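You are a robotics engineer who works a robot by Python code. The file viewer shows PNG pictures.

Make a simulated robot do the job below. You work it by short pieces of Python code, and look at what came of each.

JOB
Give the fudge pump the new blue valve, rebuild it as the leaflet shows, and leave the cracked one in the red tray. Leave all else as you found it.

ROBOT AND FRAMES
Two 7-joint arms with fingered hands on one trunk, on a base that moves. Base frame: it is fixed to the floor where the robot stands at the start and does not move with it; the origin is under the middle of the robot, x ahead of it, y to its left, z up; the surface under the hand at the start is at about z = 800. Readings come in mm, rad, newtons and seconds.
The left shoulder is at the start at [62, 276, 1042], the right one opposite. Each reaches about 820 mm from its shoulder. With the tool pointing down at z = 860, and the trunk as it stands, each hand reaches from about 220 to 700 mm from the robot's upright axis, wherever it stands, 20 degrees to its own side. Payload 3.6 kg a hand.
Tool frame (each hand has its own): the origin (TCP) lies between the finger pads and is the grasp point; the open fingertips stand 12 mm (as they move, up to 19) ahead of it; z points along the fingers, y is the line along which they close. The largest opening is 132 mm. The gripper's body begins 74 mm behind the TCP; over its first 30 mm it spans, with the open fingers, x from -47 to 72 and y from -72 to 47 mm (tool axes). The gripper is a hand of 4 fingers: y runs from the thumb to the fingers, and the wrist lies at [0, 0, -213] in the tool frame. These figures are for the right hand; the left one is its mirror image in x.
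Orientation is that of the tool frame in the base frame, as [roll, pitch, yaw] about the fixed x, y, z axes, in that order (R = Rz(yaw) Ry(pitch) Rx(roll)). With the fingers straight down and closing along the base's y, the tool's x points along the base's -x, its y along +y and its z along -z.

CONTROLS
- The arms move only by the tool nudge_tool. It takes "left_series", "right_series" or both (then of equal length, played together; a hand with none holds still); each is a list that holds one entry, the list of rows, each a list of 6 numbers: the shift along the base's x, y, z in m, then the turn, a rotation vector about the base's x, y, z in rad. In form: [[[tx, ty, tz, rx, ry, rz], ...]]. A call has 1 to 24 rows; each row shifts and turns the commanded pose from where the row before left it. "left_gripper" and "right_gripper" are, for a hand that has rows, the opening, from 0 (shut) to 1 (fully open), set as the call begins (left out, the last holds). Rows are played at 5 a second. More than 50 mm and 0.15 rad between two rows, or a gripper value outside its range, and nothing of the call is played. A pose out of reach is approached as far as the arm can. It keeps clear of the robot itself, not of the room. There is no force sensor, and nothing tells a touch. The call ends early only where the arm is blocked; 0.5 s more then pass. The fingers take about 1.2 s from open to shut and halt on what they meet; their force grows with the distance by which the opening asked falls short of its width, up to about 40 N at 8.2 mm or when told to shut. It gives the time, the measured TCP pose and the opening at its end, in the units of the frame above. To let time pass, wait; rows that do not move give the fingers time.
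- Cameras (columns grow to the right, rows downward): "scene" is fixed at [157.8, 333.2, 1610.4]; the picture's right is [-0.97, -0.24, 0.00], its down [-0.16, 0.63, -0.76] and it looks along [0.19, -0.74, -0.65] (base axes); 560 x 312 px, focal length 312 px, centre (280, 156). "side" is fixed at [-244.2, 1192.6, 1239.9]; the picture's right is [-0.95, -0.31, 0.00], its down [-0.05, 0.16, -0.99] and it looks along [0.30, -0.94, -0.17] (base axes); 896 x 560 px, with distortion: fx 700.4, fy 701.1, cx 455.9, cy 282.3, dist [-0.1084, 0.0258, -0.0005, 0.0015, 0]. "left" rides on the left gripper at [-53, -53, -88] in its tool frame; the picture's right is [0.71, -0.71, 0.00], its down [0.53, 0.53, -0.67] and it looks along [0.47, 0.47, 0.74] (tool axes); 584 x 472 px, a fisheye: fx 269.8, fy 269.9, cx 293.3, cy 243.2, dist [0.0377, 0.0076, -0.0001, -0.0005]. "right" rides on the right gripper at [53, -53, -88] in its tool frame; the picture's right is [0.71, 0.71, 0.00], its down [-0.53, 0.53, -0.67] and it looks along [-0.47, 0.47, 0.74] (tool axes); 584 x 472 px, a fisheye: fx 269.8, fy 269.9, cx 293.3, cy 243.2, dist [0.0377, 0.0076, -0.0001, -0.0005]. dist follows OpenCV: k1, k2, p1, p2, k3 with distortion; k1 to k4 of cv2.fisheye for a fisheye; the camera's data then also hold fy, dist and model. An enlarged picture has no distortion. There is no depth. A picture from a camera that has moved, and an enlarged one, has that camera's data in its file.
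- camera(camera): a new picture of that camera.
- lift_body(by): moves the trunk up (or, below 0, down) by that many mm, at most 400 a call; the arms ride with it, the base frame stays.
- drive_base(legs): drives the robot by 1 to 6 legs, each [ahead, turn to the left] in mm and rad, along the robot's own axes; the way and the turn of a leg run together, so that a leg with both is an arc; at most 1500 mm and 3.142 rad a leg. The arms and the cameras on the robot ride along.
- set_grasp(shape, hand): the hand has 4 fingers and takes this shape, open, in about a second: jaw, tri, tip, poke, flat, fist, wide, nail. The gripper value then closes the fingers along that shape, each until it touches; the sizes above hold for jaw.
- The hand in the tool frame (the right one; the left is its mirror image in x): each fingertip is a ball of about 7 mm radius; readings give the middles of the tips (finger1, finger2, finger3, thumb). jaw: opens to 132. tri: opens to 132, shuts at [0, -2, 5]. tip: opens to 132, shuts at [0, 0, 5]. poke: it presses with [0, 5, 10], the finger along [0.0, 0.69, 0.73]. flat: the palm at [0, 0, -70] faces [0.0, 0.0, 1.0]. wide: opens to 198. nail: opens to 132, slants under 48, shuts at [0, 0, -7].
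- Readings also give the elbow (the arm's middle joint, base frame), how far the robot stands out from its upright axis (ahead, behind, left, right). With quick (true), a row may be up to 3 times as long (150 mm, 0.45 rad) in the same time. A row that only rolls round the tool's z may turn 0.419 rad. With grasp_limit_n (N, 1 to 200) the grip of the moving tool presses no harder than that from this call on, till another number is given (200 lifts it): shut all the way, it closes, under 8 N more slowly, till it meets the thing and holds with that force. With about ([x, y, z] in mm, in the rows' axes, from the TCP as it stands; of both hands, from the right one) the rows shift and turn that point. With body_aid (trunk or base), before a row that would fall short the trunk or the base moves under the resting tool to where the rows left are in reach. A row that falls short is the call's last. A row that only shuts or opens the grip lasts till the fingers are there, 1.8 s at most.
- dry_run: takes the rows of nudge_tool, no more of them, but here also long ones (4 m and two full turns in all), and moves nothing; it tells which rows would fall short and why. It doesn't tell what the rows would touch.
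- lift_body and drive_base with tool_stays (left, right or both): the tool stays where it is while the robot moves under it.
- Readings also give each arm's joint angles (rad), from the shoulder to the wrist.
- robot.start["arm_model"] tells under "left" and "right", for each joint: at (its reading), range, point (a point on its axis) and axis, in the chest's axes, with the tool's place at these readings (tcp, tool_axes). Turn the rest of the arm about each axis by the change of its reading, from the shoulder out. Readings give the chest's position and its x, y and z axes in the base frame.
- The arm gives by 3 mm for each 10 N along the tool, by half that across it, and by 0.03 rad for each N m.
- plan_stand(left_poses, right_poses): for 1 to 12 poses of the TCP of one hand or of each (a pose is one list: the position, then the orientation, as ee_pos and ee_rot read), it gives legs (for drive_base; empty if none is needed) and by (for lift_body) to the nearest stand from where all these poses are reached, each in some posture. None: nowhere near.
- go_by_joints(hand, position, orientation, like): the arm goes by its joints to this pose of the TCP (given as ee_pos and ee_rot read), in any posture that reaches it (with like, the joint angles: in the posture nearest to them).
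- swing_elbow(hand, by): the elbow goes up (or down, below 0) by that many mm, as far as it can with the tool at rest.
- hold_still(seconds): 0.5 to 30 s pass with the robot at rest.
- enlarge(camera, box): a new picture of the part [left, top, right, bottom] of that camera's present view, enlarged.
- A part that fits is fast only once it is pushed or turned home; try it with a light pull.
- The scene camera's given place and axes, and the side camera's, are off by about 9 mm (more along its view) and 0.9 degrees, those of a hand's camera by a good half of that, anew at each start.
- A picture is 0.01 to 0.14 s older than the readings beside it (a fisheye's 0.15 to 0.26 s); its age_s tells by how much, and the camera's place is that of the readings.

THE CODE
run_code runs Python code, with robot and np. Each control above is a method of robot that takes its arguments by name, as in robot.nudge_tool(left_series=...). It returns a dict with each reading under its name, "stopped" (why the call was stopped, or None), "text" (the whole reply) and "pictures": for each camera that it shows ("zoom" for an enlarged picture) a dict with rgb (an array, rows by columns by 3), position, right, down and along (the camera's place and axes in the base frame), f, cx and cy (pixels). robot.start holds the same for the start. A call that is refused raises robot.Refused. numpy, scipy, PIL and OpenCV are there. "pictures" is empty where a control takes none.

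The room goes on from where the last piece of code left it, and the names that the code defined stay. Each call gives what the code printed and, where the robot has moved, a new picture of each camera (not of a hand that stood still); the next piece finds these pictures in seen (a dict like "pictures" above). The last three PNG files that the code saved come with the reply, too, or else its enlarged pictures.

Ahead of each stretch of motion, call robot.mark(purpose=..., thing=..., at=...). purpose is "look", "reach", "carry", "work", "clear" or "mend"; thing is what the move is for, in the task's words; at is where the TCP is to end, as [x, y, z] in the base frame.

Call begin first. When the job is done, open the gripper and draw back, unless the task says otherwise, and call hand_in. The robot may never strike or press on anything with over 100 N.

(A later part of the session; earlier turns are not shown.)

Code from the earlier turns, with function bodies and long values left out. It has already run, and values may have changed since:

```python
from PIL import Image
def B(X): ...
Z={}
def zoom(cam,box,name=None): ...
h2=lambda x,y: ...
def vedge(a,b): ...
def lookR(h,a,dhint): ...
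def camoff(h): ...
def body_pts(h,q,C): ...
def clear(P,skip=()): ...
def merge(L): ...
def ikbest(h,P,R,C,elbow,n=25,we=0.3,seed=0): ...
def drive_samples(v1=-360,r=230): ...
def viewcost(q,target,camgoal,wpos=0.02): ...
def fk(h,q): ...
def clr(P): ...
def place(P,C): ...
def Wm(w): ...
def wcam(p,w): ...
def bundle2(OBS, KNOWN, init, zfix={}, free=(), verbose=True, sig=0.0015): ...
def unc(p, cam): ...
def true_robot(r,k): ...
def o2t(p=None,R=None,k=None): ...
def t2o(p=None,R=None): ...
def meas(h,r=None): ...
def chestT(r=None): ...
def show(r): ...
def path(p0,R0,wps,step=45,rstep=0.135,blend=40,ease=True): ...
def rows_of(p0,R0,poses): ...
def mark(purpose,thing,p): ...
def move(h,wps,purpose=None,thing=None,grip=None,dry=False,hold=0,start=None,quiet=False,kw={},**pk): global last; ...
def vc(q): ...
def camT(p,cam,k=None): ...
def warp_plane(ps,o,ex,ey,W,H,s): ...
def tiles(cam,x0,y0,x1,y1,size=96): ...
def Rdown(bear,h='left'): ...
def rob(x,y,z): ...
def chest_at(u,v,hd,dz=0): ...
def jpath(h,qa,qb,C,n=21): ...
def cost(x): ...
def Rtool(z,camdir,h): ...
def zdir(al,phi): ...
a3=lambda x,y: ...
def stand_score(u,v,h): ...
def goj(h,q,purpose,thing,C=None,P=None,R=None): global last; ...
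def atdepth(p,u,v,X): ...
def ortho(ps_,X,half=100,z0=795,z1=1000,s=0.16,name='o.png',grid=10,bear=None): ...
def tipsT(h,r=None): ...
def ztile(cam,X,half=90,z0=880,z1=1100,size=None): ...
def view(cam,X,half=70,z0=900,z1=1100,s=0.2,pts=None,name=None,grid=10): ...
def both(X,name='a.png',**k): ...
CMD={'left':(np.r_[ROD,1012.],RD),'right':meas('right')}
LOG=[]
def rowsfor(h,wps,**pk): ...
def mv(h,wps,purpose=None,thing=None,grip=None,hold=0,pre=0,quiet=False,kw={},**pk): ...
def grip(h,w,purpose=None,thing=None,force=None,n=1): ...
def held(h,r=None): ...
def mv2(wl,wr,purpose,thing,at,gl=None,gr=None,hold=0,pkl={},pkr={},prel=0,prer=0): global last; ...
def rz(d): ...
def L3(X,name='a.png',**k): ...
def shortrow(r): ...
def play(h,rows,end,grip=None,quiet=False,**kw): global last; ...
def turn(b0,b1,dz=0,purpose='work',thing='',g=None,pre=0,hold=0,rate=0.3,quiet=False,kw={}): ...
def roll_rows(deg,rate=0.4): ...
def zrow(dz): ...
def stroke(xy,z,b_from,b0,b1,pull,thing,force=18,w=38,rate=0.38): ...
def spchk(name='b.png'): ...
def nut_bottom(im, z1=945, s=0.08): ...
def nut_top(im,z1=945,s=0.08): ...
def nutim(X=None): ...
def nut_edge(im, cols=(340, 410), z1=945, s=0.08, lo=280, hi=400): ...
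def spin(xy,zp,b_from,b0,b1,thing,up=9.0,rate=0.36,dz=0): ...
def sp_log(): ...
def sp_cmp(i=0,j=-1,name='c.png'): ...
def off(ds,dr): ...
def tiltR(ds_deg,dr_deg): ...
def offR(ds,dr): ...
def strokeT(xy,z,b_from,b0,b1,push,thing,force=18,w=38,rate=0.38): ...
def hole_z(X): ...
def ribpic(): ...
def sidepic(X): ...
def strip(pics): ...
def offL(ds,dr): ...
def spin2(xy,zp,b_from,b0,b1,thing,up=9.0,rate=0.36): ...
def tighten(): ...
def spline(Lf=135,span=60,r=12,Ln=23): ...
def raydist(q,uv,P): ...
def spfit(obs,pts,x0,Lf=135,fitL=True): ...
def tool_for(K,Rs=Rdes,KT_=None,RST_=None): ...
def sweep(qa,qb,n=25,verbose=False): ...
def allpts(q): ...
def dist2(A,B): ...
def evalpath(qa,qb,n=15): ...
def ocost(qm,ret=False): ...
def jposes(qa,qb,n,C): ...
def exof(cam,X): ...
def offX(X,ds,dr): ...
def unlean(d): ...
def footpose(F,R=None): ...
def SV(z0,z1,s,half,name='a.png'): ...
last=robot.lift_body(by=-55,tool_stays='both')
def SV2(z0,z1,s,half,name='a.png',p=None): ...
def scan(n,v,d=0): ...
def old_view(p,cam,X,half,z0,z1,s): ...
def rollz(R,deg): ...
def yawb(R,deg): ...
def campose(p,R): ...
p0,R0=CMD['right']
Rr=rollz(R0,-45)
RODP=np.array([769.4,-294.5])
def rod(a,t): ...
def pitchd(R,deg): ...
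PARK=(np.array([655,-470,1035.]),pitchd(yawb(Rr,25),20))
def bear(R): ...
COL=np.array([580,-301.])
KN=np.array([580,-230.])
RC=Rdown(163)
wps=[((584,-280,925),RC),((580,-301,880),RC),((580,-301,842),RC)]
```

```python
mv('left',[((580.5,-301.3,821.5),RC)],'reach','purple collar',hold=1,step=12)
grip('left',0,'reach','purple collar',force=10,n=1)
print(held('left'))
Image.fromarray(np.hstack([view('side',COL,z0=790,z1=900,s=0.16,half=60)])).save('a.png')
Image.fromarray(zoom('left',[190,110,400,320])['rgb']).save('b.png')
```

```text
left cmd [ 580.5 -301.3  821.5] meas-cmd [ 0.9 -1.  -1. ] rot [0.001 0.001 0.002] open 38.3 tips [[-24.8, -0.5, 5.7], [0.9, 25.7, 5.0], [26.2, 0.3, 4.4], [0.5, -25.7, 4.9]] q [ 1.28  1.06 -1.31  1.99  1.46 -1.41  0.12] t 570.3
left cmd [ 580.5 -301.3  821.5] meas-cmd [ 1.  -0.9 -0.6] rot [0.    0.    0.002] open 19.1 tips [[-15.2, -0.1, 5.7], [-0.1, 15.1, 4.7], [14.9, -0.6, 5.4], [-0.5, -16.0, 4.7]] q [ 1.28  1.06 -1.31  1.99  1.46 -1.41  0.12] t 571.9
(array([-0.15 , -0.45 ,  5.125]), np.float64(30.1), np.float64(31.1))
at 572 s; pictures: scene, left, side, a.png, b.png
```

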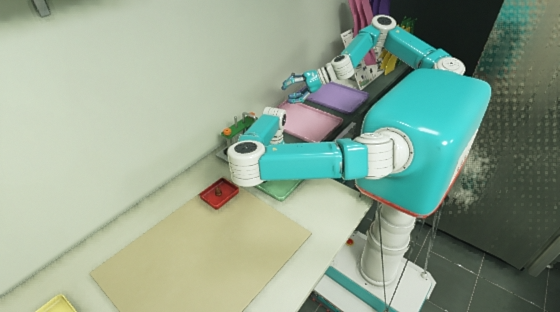

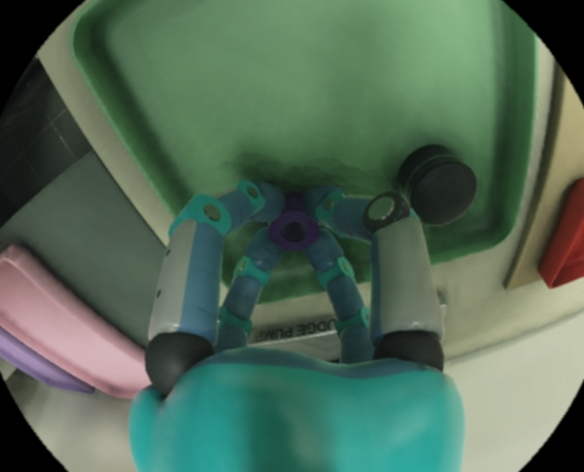

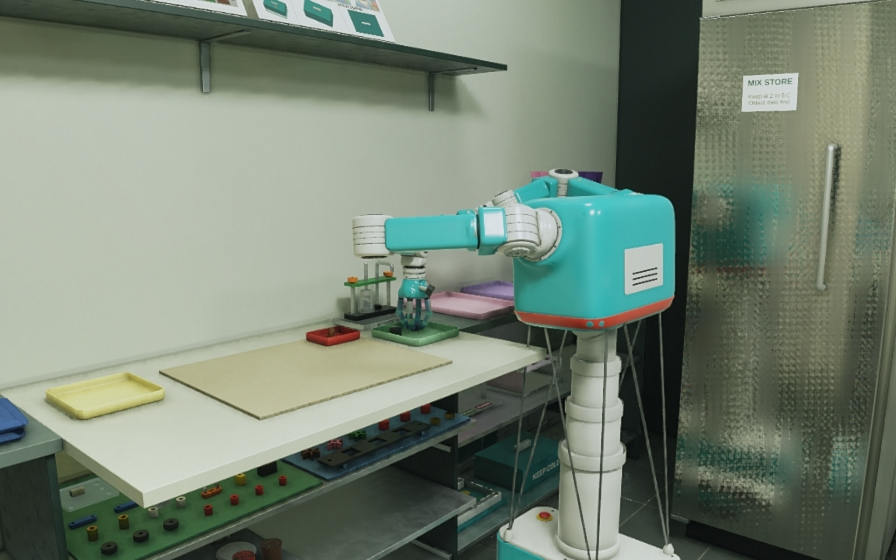

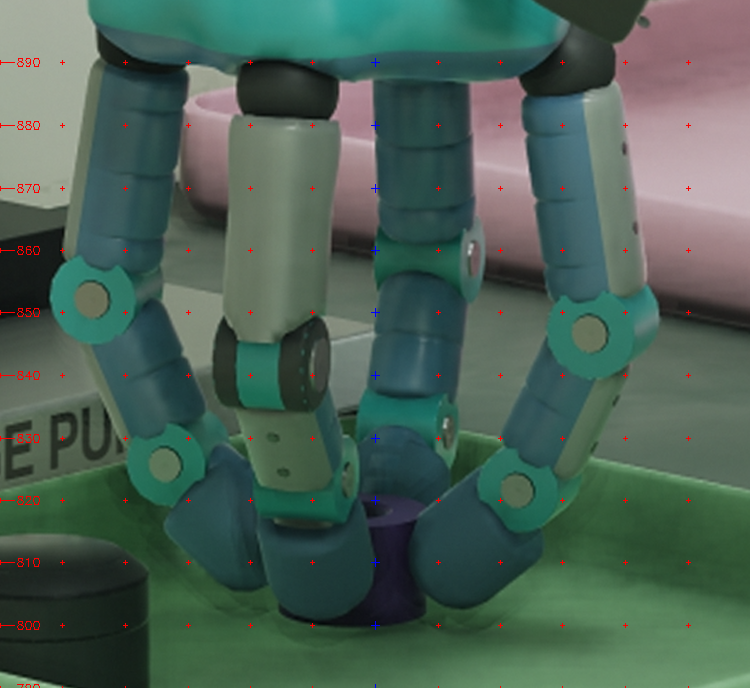

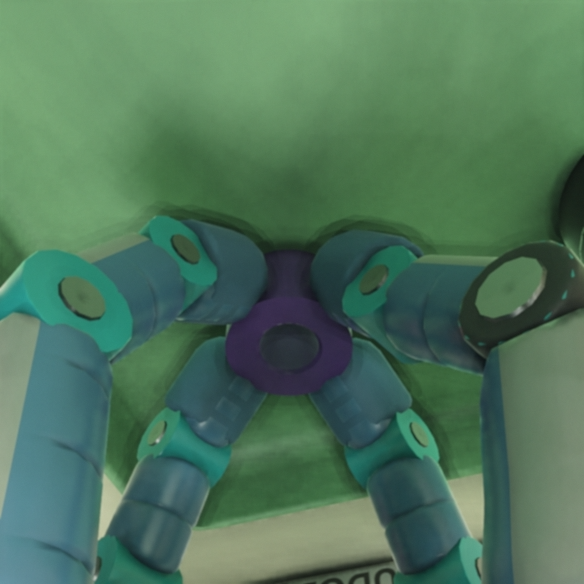

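```python
RC=Rdown(165)
T=np.array([767.5,-295.8])
mv('left',[((582,-301,890),Rdown(163)),((665,-298,1008),RC),((*T,1008),RC),((*T,991),RC)],'carry','purple collar',hold=2,blend=30)
print(held('left'))
L3(RODP,z0=940,z1=1030,s=0.1,half=36)
Image.fromarray(zoom('left',[190,110,400,320])['rgb']).save('b.png')
```

```text
left cmd [ 767.5 -295.8  991. ] meas-cmd [ 2.2 -0.6  0.3] rot [-0.001 -0.002 -0.   ] open 19.2 tips [[-15.2, -0.1, 5.7], [-0.1, 15.1, 4.7], [14.9, -0.6, 5.4], [0.1, -14.5, 5.1]] q [ 1.68  0.72 -1.23  0.92  1.65 -1.74 -0.49] t 574.2
(array([-0.15 ,  0.3  ,  5.225]), np.float64(30.1), np.float64(29.6))
at 574 s; pictures: scene, left, side, a.png, b.png
```

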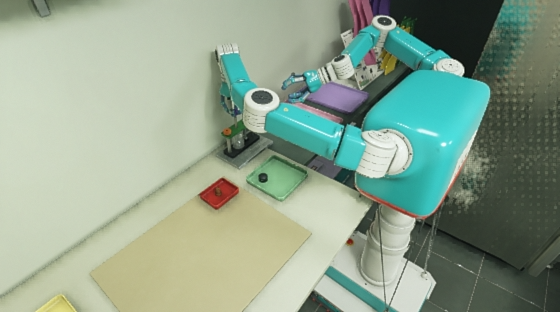

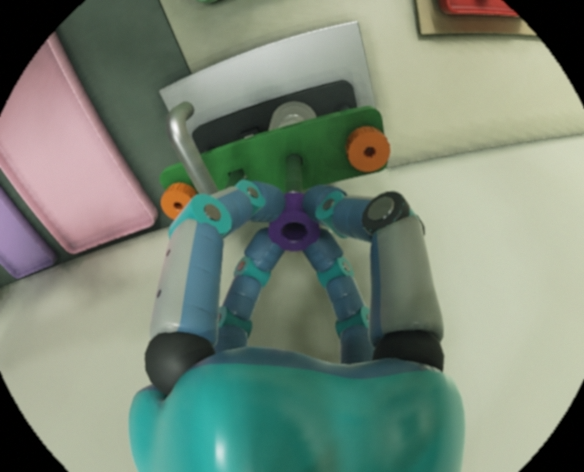

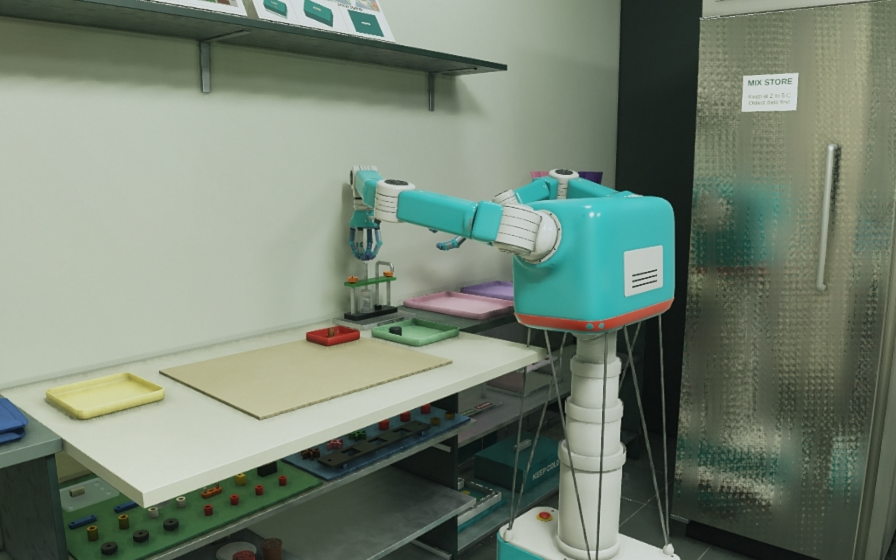

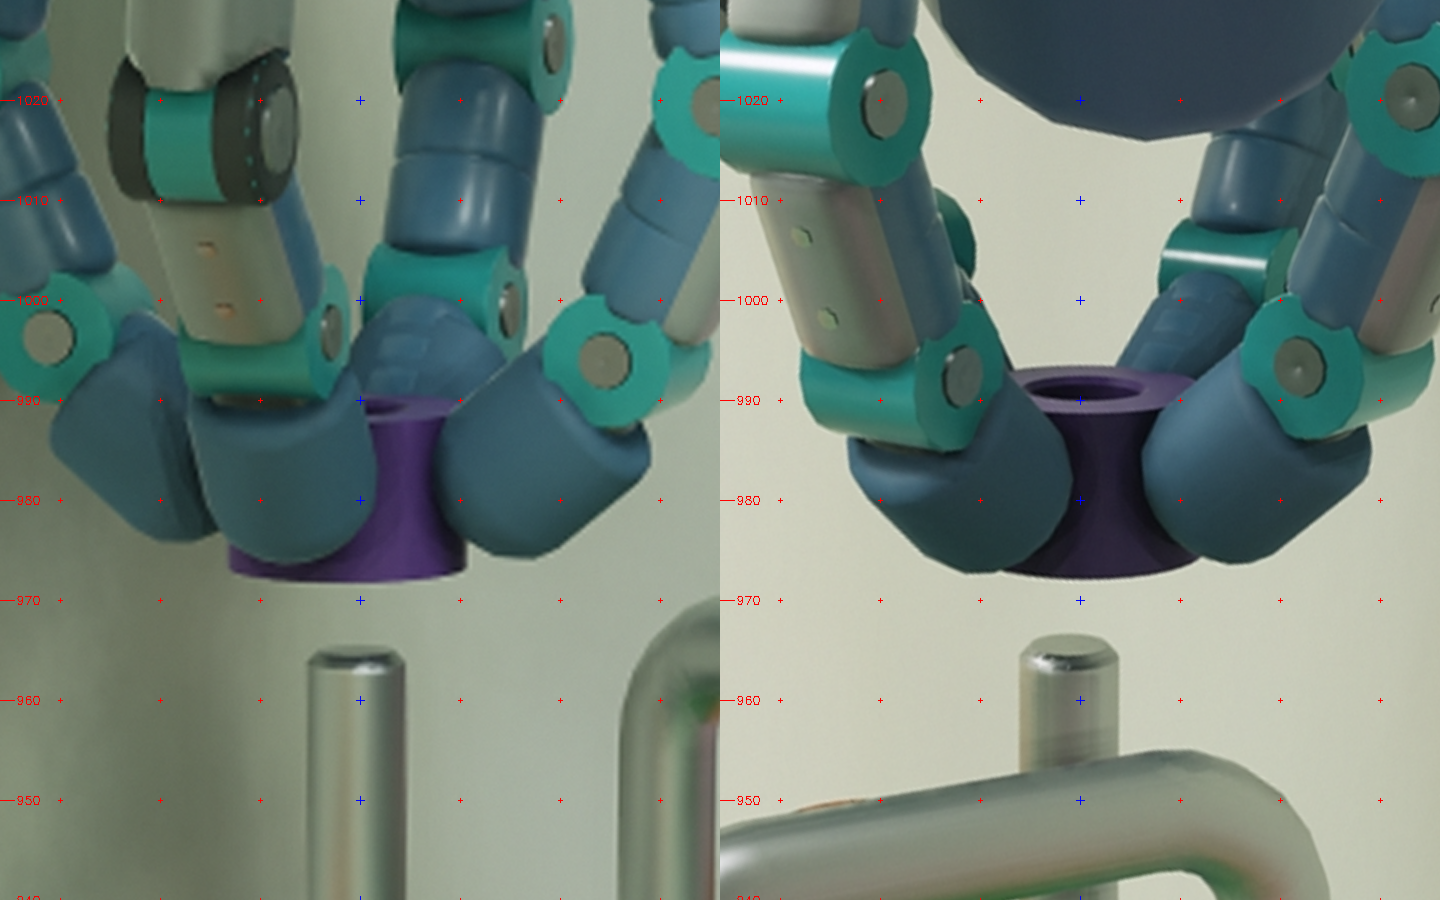

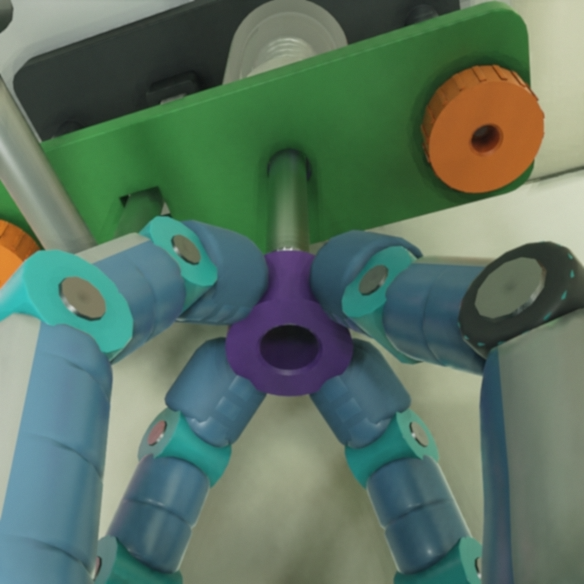

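```python
d=offX(RODP,0.85,-2.1); print(d)
want=meas('left')[0][:2]+d; print('want meas',want)
T2=T+0.6*d
mv('left',[((*T2,985.5),RC)],'carry','purple collar',hold=2)
print(meas('left')[0][:2]-want)
L3(RODP,z0=940,z1=1030,s=0.1,half=36)
```

```text
[-2.025  0.624]
want meas [ 767.645 -295.741]
left cmd [ 766.3 -295.4  985.5] meas-cmd [ 2.6 -1.7  0.4] rot [ 0.    -0.003 -0.   ] open 19.2 tips [[-15.2, -0.1, 5.7], [-0.1, 15.1, 4.7], [14.9, -0.6, 5.4], [0.1, -14.5, 5.1]] q [ 1.67  0.73 -1.23  0.94  1.65 -1.73 -0.47] t 574.9
[ 1.279 -1.401]
at 575 s; pictures: scene, left, side, a.png
```

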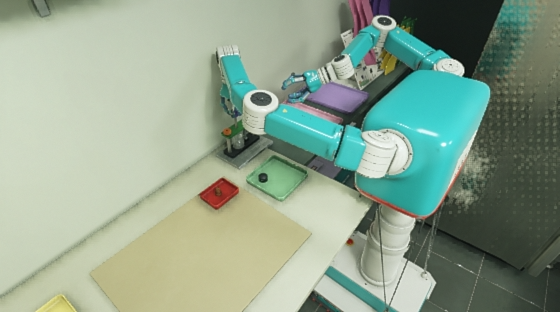

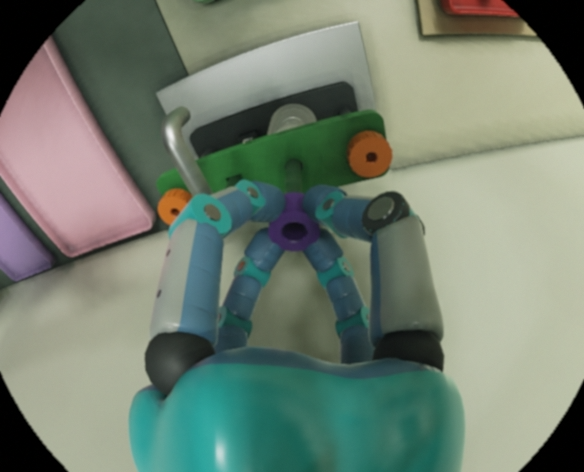

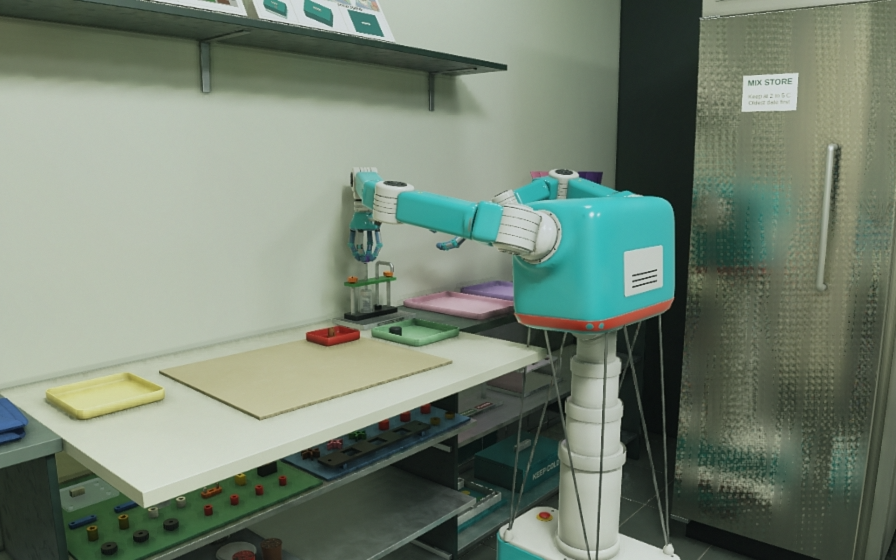

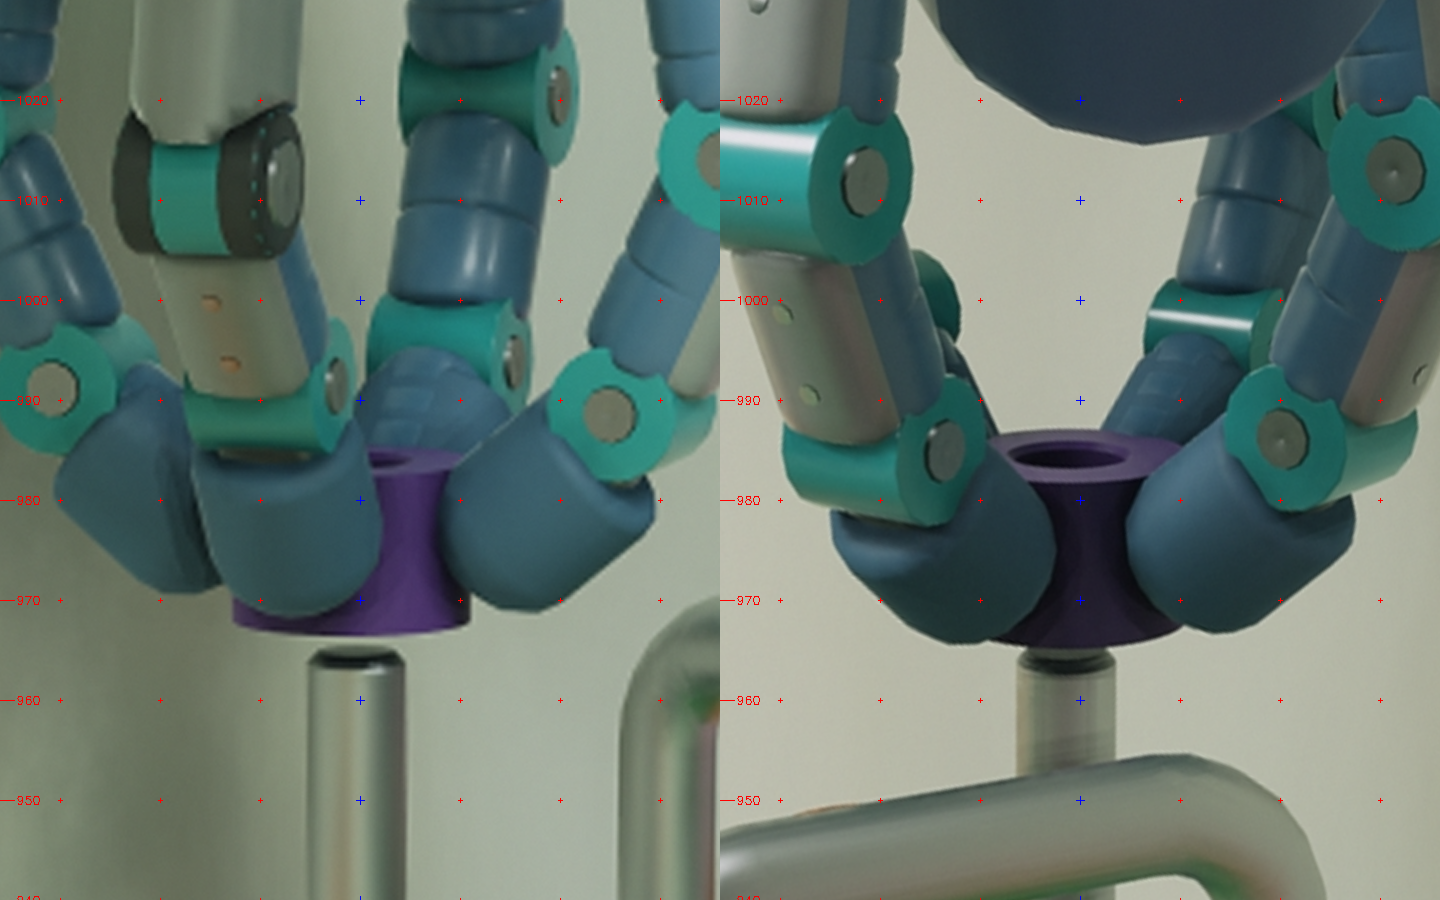

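```python
T3=T2+offX(RODP,0.35,-0.1)
mv('left',[((*T3,978),RC),((*T3,950),RC)],'carry','purple collar',hold=2,step=7,blend=0)
print(held('left'))
L3(RODP,z0=900,z1=1020,s=0.16,half=60)
Image.fromarray(zoom('left',[130,110,400,380])['rgb']).save('b.png')
```

```text
left cmd [ 766.1 -295.7  950. ] meas-cmd [ 0.4 -0.5 -2.1] rot [-0.001 -0.002  0.002] open 19.4 tips [[-15.2, -0.1, 5.7], [-0.1, 15.1, 4.7], [14.9, -0.6, 5.4], [0.1, -14.5, 5.1]] q [ 1.6   0.74 -1.25  1.    1.63 -1.66 -0.45] t 576.8
(array([-0.15 ,  0.3  ,  5.225]), np.float64(30.1), np.float64(29.6))
at 577 s; pictures: scene, left, side, a.png, b.png
```

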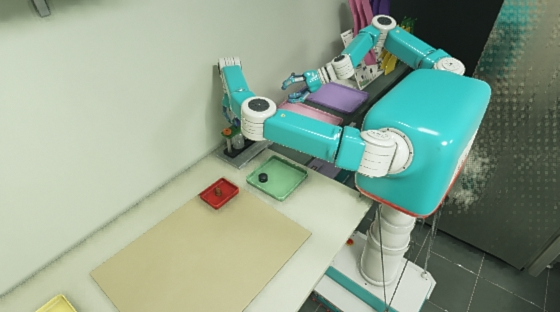

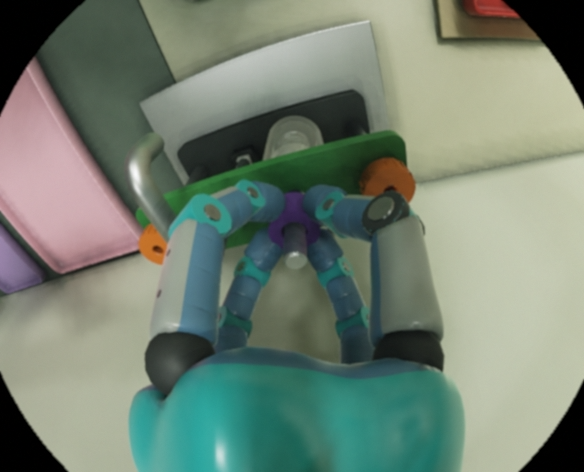

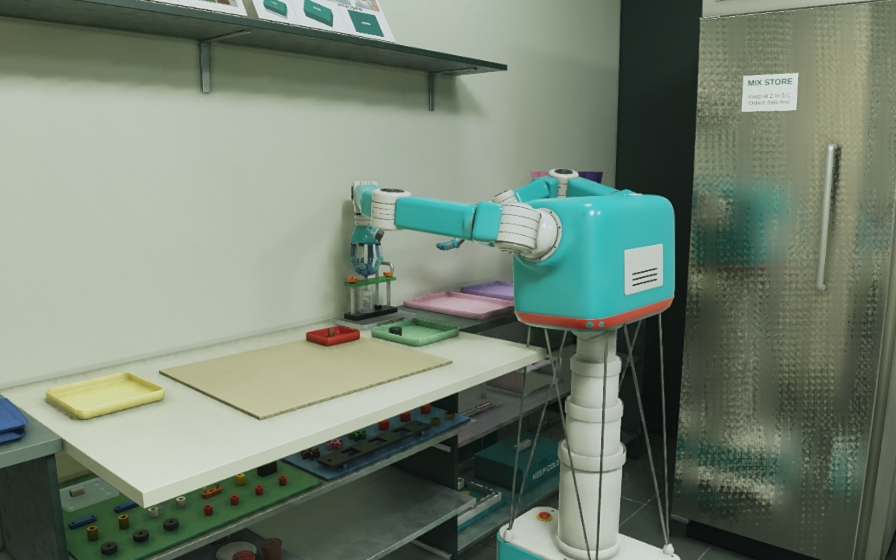

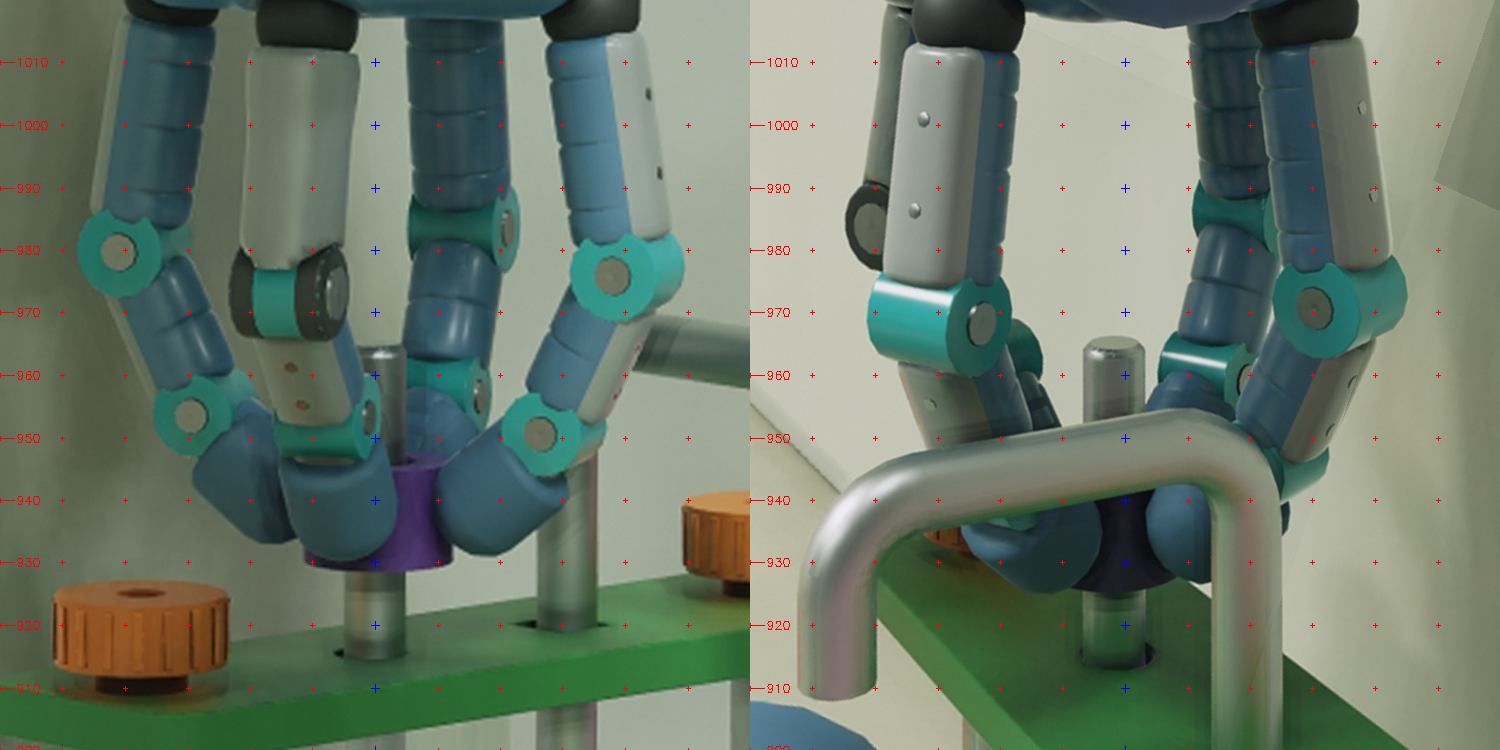

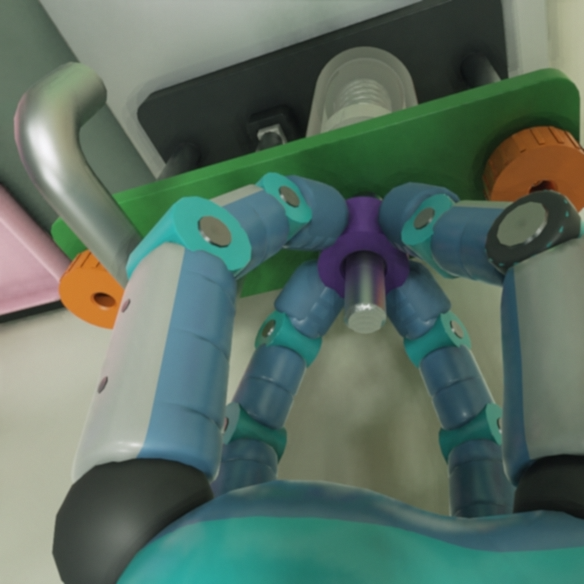

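```python
T4=T3+offX(RODP,-0.7,0.2)
mv('left',[((*T4,934.5),RC)],'carry','purple collar',hold=2,step=6,blend=0)
print(held('left'))
L3(RODP,z0=900,z1=1000,s=0.14,half=56)
```

```text
left cmd [ 766.5 -295.2  934.5] meas-cmd [ 0.5 -0.3 -0.5] rot [ 0.    -0.003 -0.   ] open 19.4 tips [[-15.2, -0.1, 5.7], [-0.1, 15.1, 4.7], [14.9, -0.6, 5.4], [0.1, -14.5, 5.1]] q [ 1.57  0.74 -1.25  1.01  1.62 -1.63 -0.44] t 578.4
(array([-0.15 ,  0.3  ,  5.225]), np.float64(30.1), np.float64(29.6))
at 578 s; pictures: scene, left, side, a.png
```

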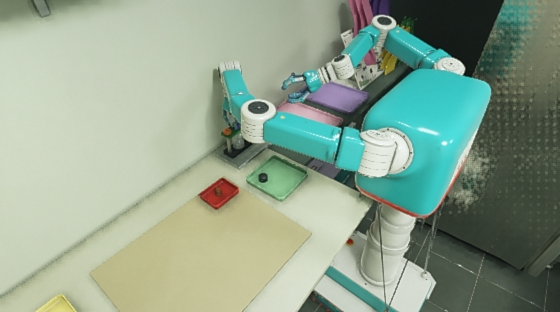

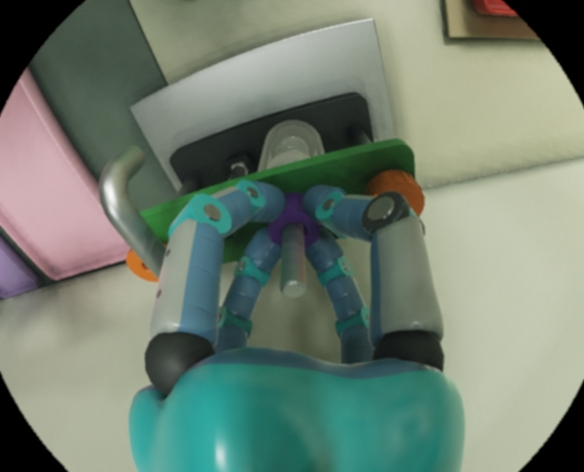

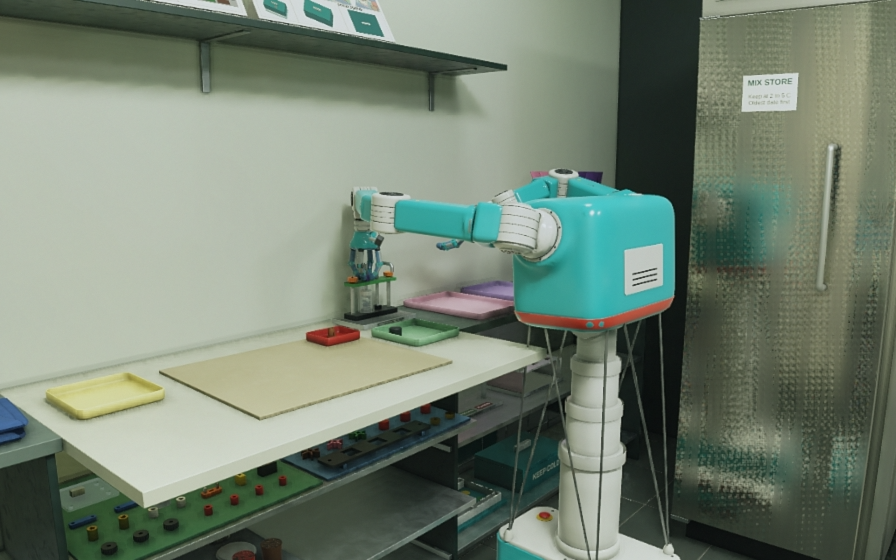

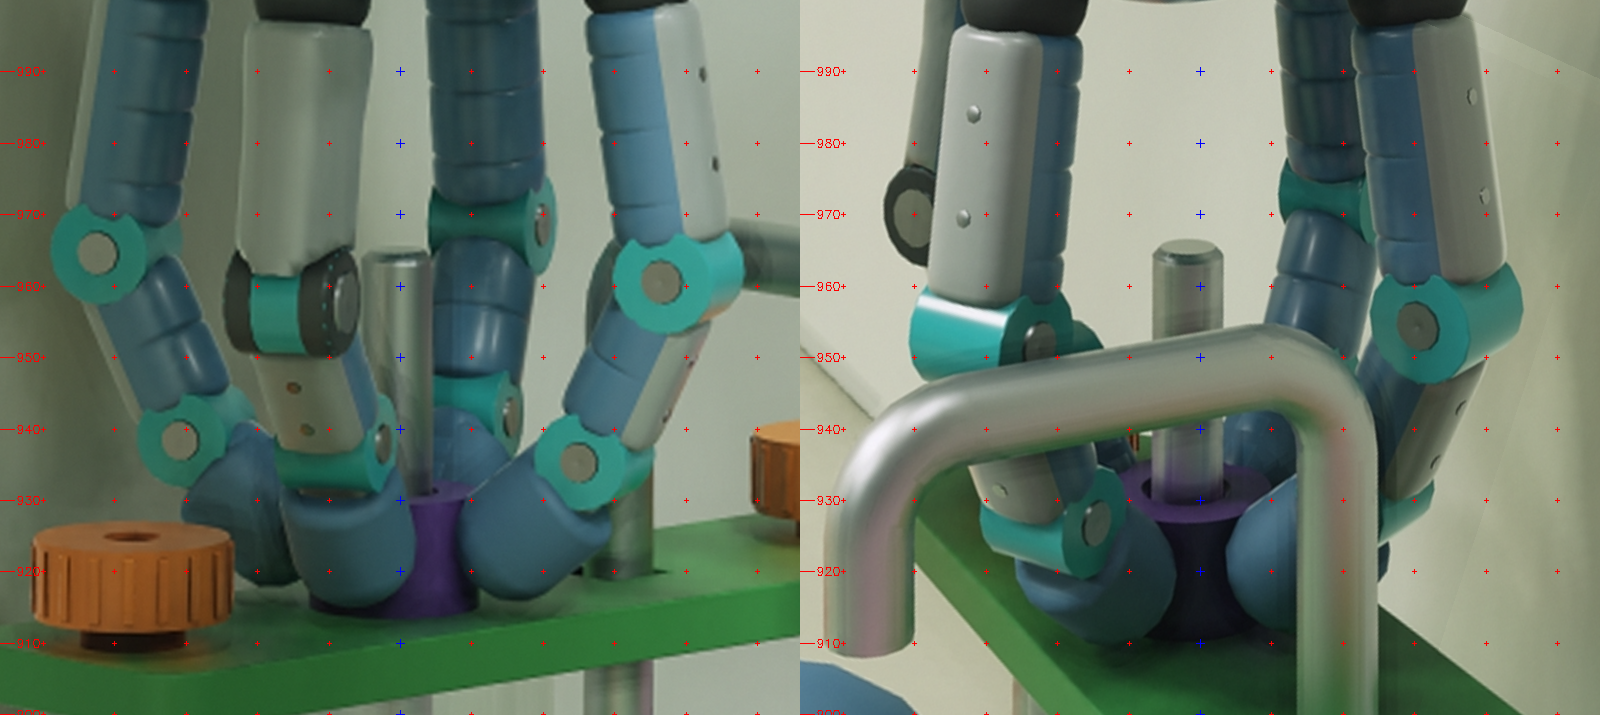

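```python
mv('left',[],'clear','purple collar',grip=30,hold=3)
print(held('left'))
mv('left',[((*T4,965),RC),((*T4,998),RC)],'clear','purple collar',step=25,blend=0)
mv('left',[((750,-288,1008),RC),((670,-255,1000),RC),((582,-231,900),RC),((580,-230,850),RC)],'reach','knob',grip=48,hold=2,blend=30)
L3(RODP,z0=890,z1=1000,s=0.16,half=60,name='c.png')
Image.fromarray(np.hstack([view('side',KN,z0=790,z1=900,s=0.16,half=60)])).save('a.png')
Image.fromarray(zoom('left',[190,110,400,320])['rgb']).save('b.png')
```

```text
left cmd [ 766.5 -295.2  934.5] meas-cmd [ 1.1  0.6 -1.7] rot [-0.001 -0.002 -0.   ] open 30.3 tips [[-21.4, 0.3, 4.4], [-0.7, 20.6, 5.3], [20.9, -0.2, 3.9], [-0.3, -20.9, 5.3]] q [ 1.57  0.74 -1.25  1.01  1.62 -1.63 -0.44] t 579.7
(array([-0.25 , -0.15 ,  4.725]), np.float64(42.3), np.float64(41.5))
left cmd [ 766.5 -295.2  998. ] meas-cmd [ 0.6 -0.7 -0.9] rot [-0.002 -0.004 -0.   ] open 30.7 tips [[-21.4, 0.3, 4.4], [-0.7, 20.6, 5.3], [20.9, -0.2, 3.9], [-0.3, -20.9, 5.3]] q [ 1.67  0.73 -1.21  0.94  1.64 -1.75 -0.48] t 580.9
left cmd [ 580. -230.  850.] meas-cmd [ 2.2  1.  -2.5] rot [-0.001 -0.002  0.002] open 48.9 tips [[-30.8, 0.3, 5.5], [0.8, 31.6, 5.1], [31.1, 0.3, 4.8], [0.2, -30.3, 5.5]] q [ 1.25  1.28 -1.24  2.02  1.55 -1.42 -0.03] t 583.1
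at 583 s; pictures: scene, left, side, c.png, a.png, b.png
```

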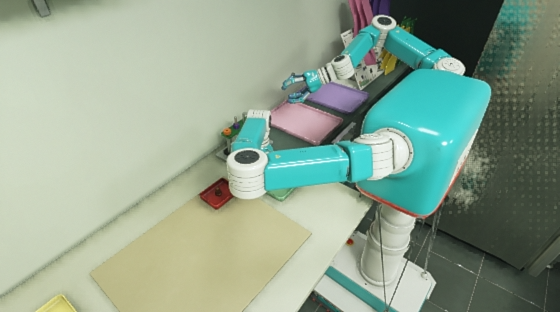

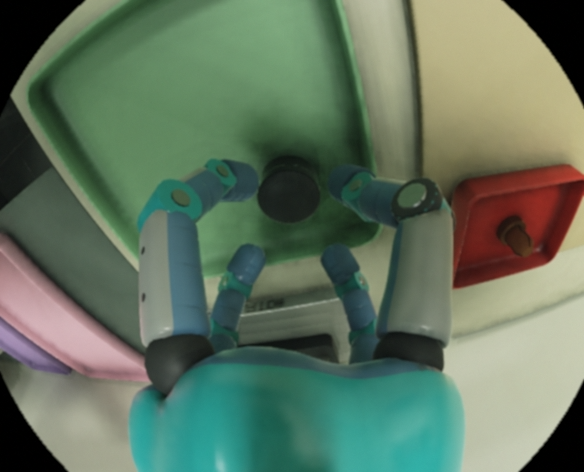

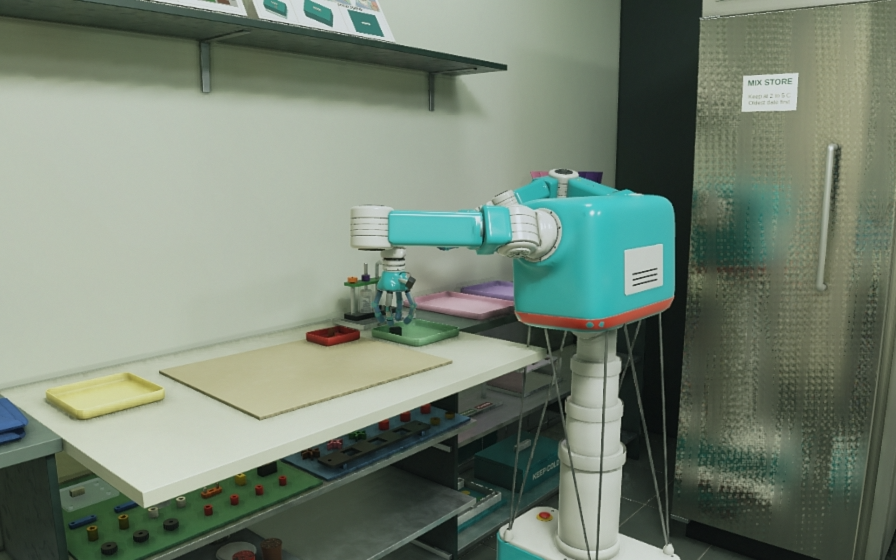

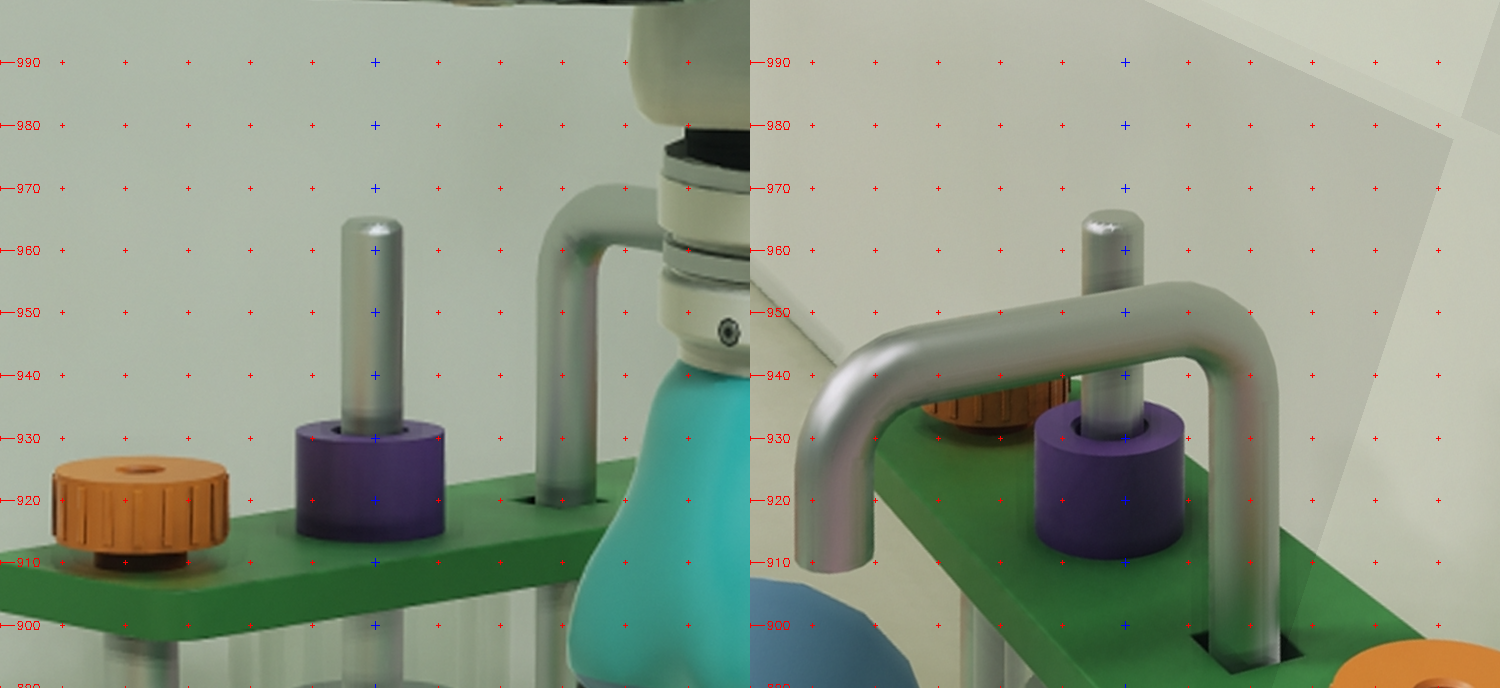

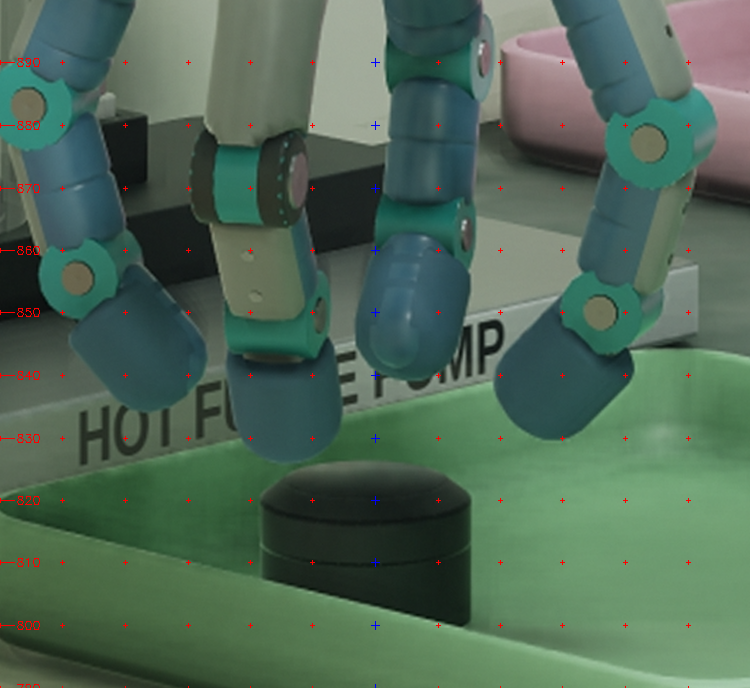

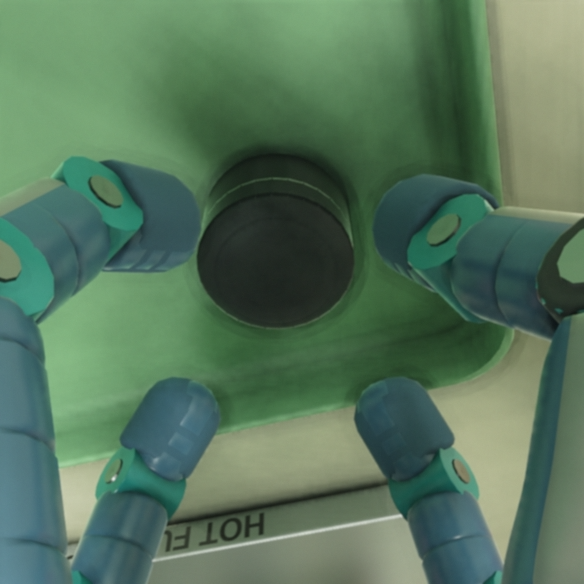

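```python
pl=camT(zoom('left',[190,110,400,320]),'left')
def hit(p,uv,z):
    d=p['along']+p['right']*(uv[0]-p['cx'])/p['f']+p['down']*(uv[1]-p['cy'])/p['f']; return p['position']+d*(z-p['position'][2])/d[2]
for uv in [(487,20),(495,140),(513,310),(480,378),(400,395),(280,422)]: print(uv,hit(pl,uv,820).round(1))
print('knob top edge centre',hit(pl,(276,261),819.5).round(1), meas('left')[0].round(1))
```

```text
(487, 20) [ 541.8 -181.3  820. ]
(495, 140) [ 563.  -181.2  820. ]
(513, 310) [ 604.3 -179.5  820. ]
(480, 378) [ 623.6 -188.2  820. ]
(400, 395) [ 624.2 -208.3  820. ]
(280, 422) [ 625.7 -240.5  820. ]
knob top edge centre [ 578.  -228.2  819.5] [ 582.2 -229.   847.5]
at 583 s; pictures: 1474_zoom.png
```

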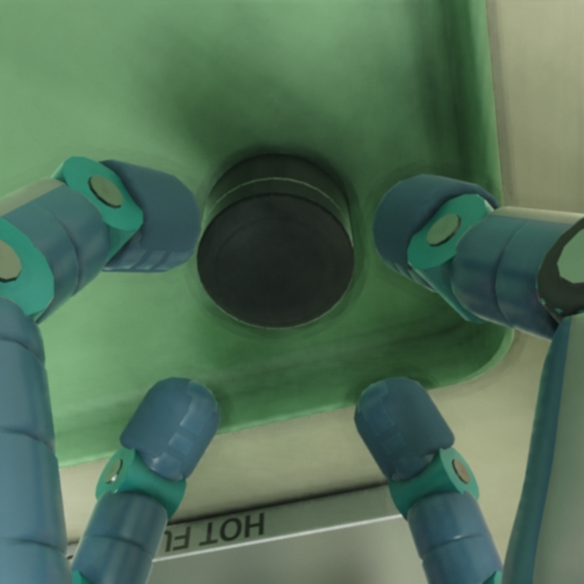

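```python
K=np.array([579.5,-231.6])
mv('left',[((*K,840),Rdown(180)),((*K,823),Rdown(180))],'reach','knob',hold=2,step=16,blend=0)
Image.fromarray(np.hstack([view('side',KN,z0=790,z1=900,s=0.16,half=60)])).save('a.png')
Image.fromarray(zoom('left',[190,110,400,320])['rgb']).save('b.png')
```

```text
left cmd [ 579.5 -231.6  823. ] meas-cmd [ 1.4  2.2 -2. ] rot [ 0.002  0.    -0.003] open 48.9 tips [[-30.8, 0.3, 5.5], [0.8, 31.6, 5.1], [31.1, 0.3, 4.8], [0.2, -30.3, 5.5]] q [ 1.2   1.26 -1.26  2.01  1.49 -1.38  0.23] t 584.4
at 584 s; pictures: scene, left, side, a.png, b.png
```

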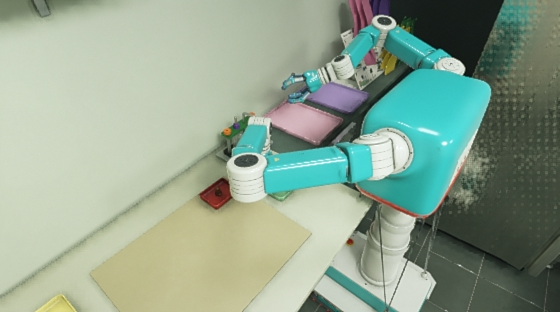

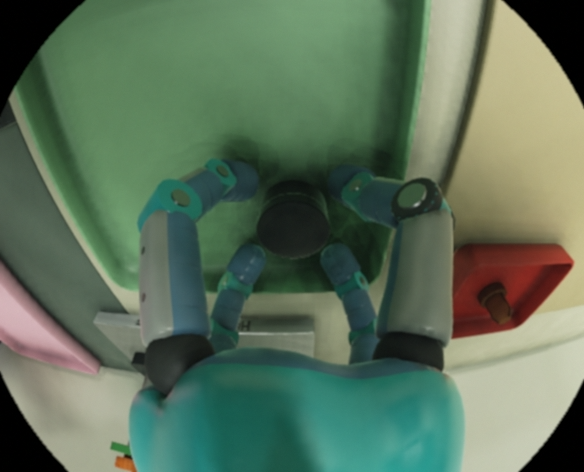

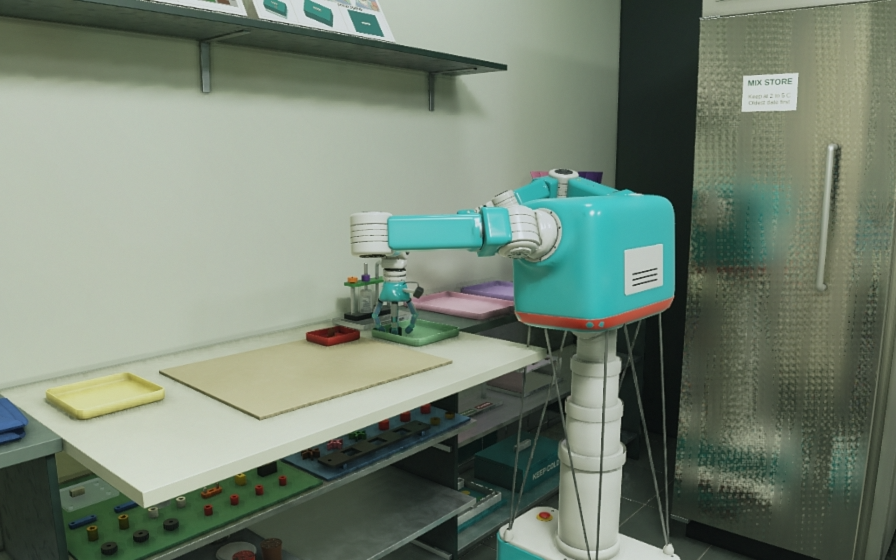

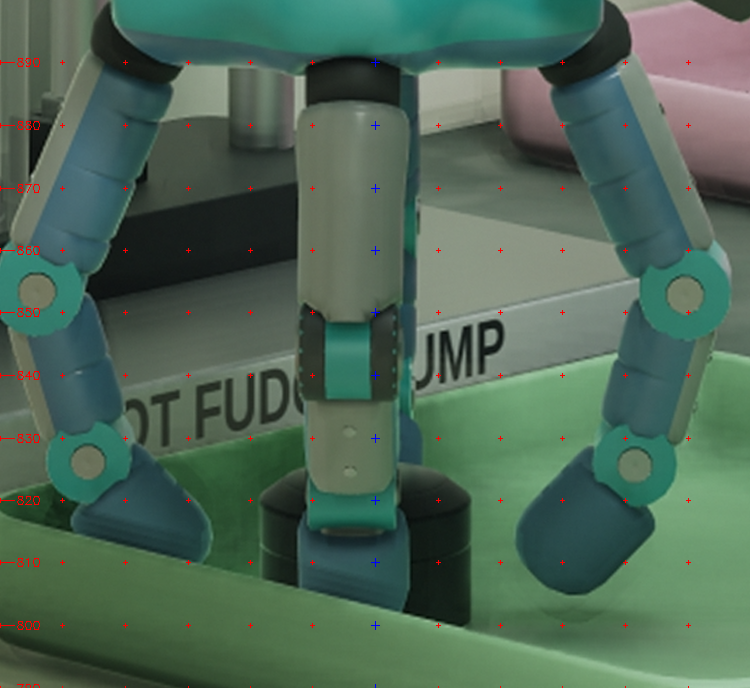

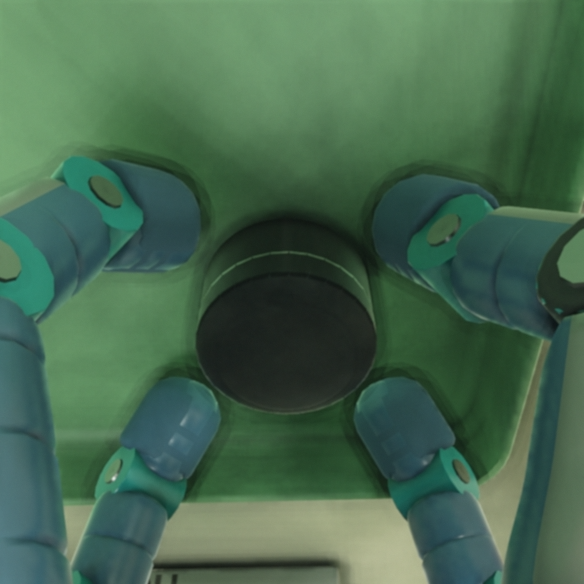

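```python
grip('left',0,'reach','knob',force=22,n=1)
print(held('left'))
Z['knob_grip']=zoom('left',[190,110,400,320])
assert 24<last['left_opening']<33
T=np.array([766.4,-295.4])
mv('left',[((581,-232,890),Rdown(178)),((665,-262,1010),Rdown(168)),((*T,1010),RC),((*T,993),RC)],'carry','knob',hold=2,blend=30)
print(held('left'))
L3(RODP,z0=940,z1=1030,s=0.1,half=36)
Image.fromarray(np.hstack([Z['knob_grip']['rgb'],zoom('left',[190,110,400,320])['rgb']])).save('b.png')
```

```text
left cmd [ 579.5 -231.6  823. ] meas-cmd [ 1.4  1.8 -2.4] rot [ 0.002  0.    -0.004] open 31.9 tips [[-21.0, 0.8, 3.3], [0.2, 19.4, 4.7], [20.6, 1.5, 4.2], [0.5, -21.2, 3.8]] q [ 1.2   1.25 -1.26  2.01  1.49 -1.38  0.24] t 585.9
(array([-0.2, -0.9,  4. ]), np.float64(41.6), np.float64(40.599999999999994))
left cmd [ 766.4 -295.4  993. ] meas-cmd [0.8 1.8 0.9] rot [-0.002 -0.002 -0.002] open 31.8 tips [[-21.0, 0.8, 3.3], [0.2, 19.4, 4.7], [20.6, 1.5, 4.2], [0.5, -21.2, 3.8]] q [ 1.66  0.74 -1.21  0.95  1.64 -1.74 -0.48] t 588.2
(array([-0.2, -0.9,  4. ]), np.float64(41.6), np.float64(40.599999999999994))
at 588 s; pictures: scene, left, side, a.png, b.png
```

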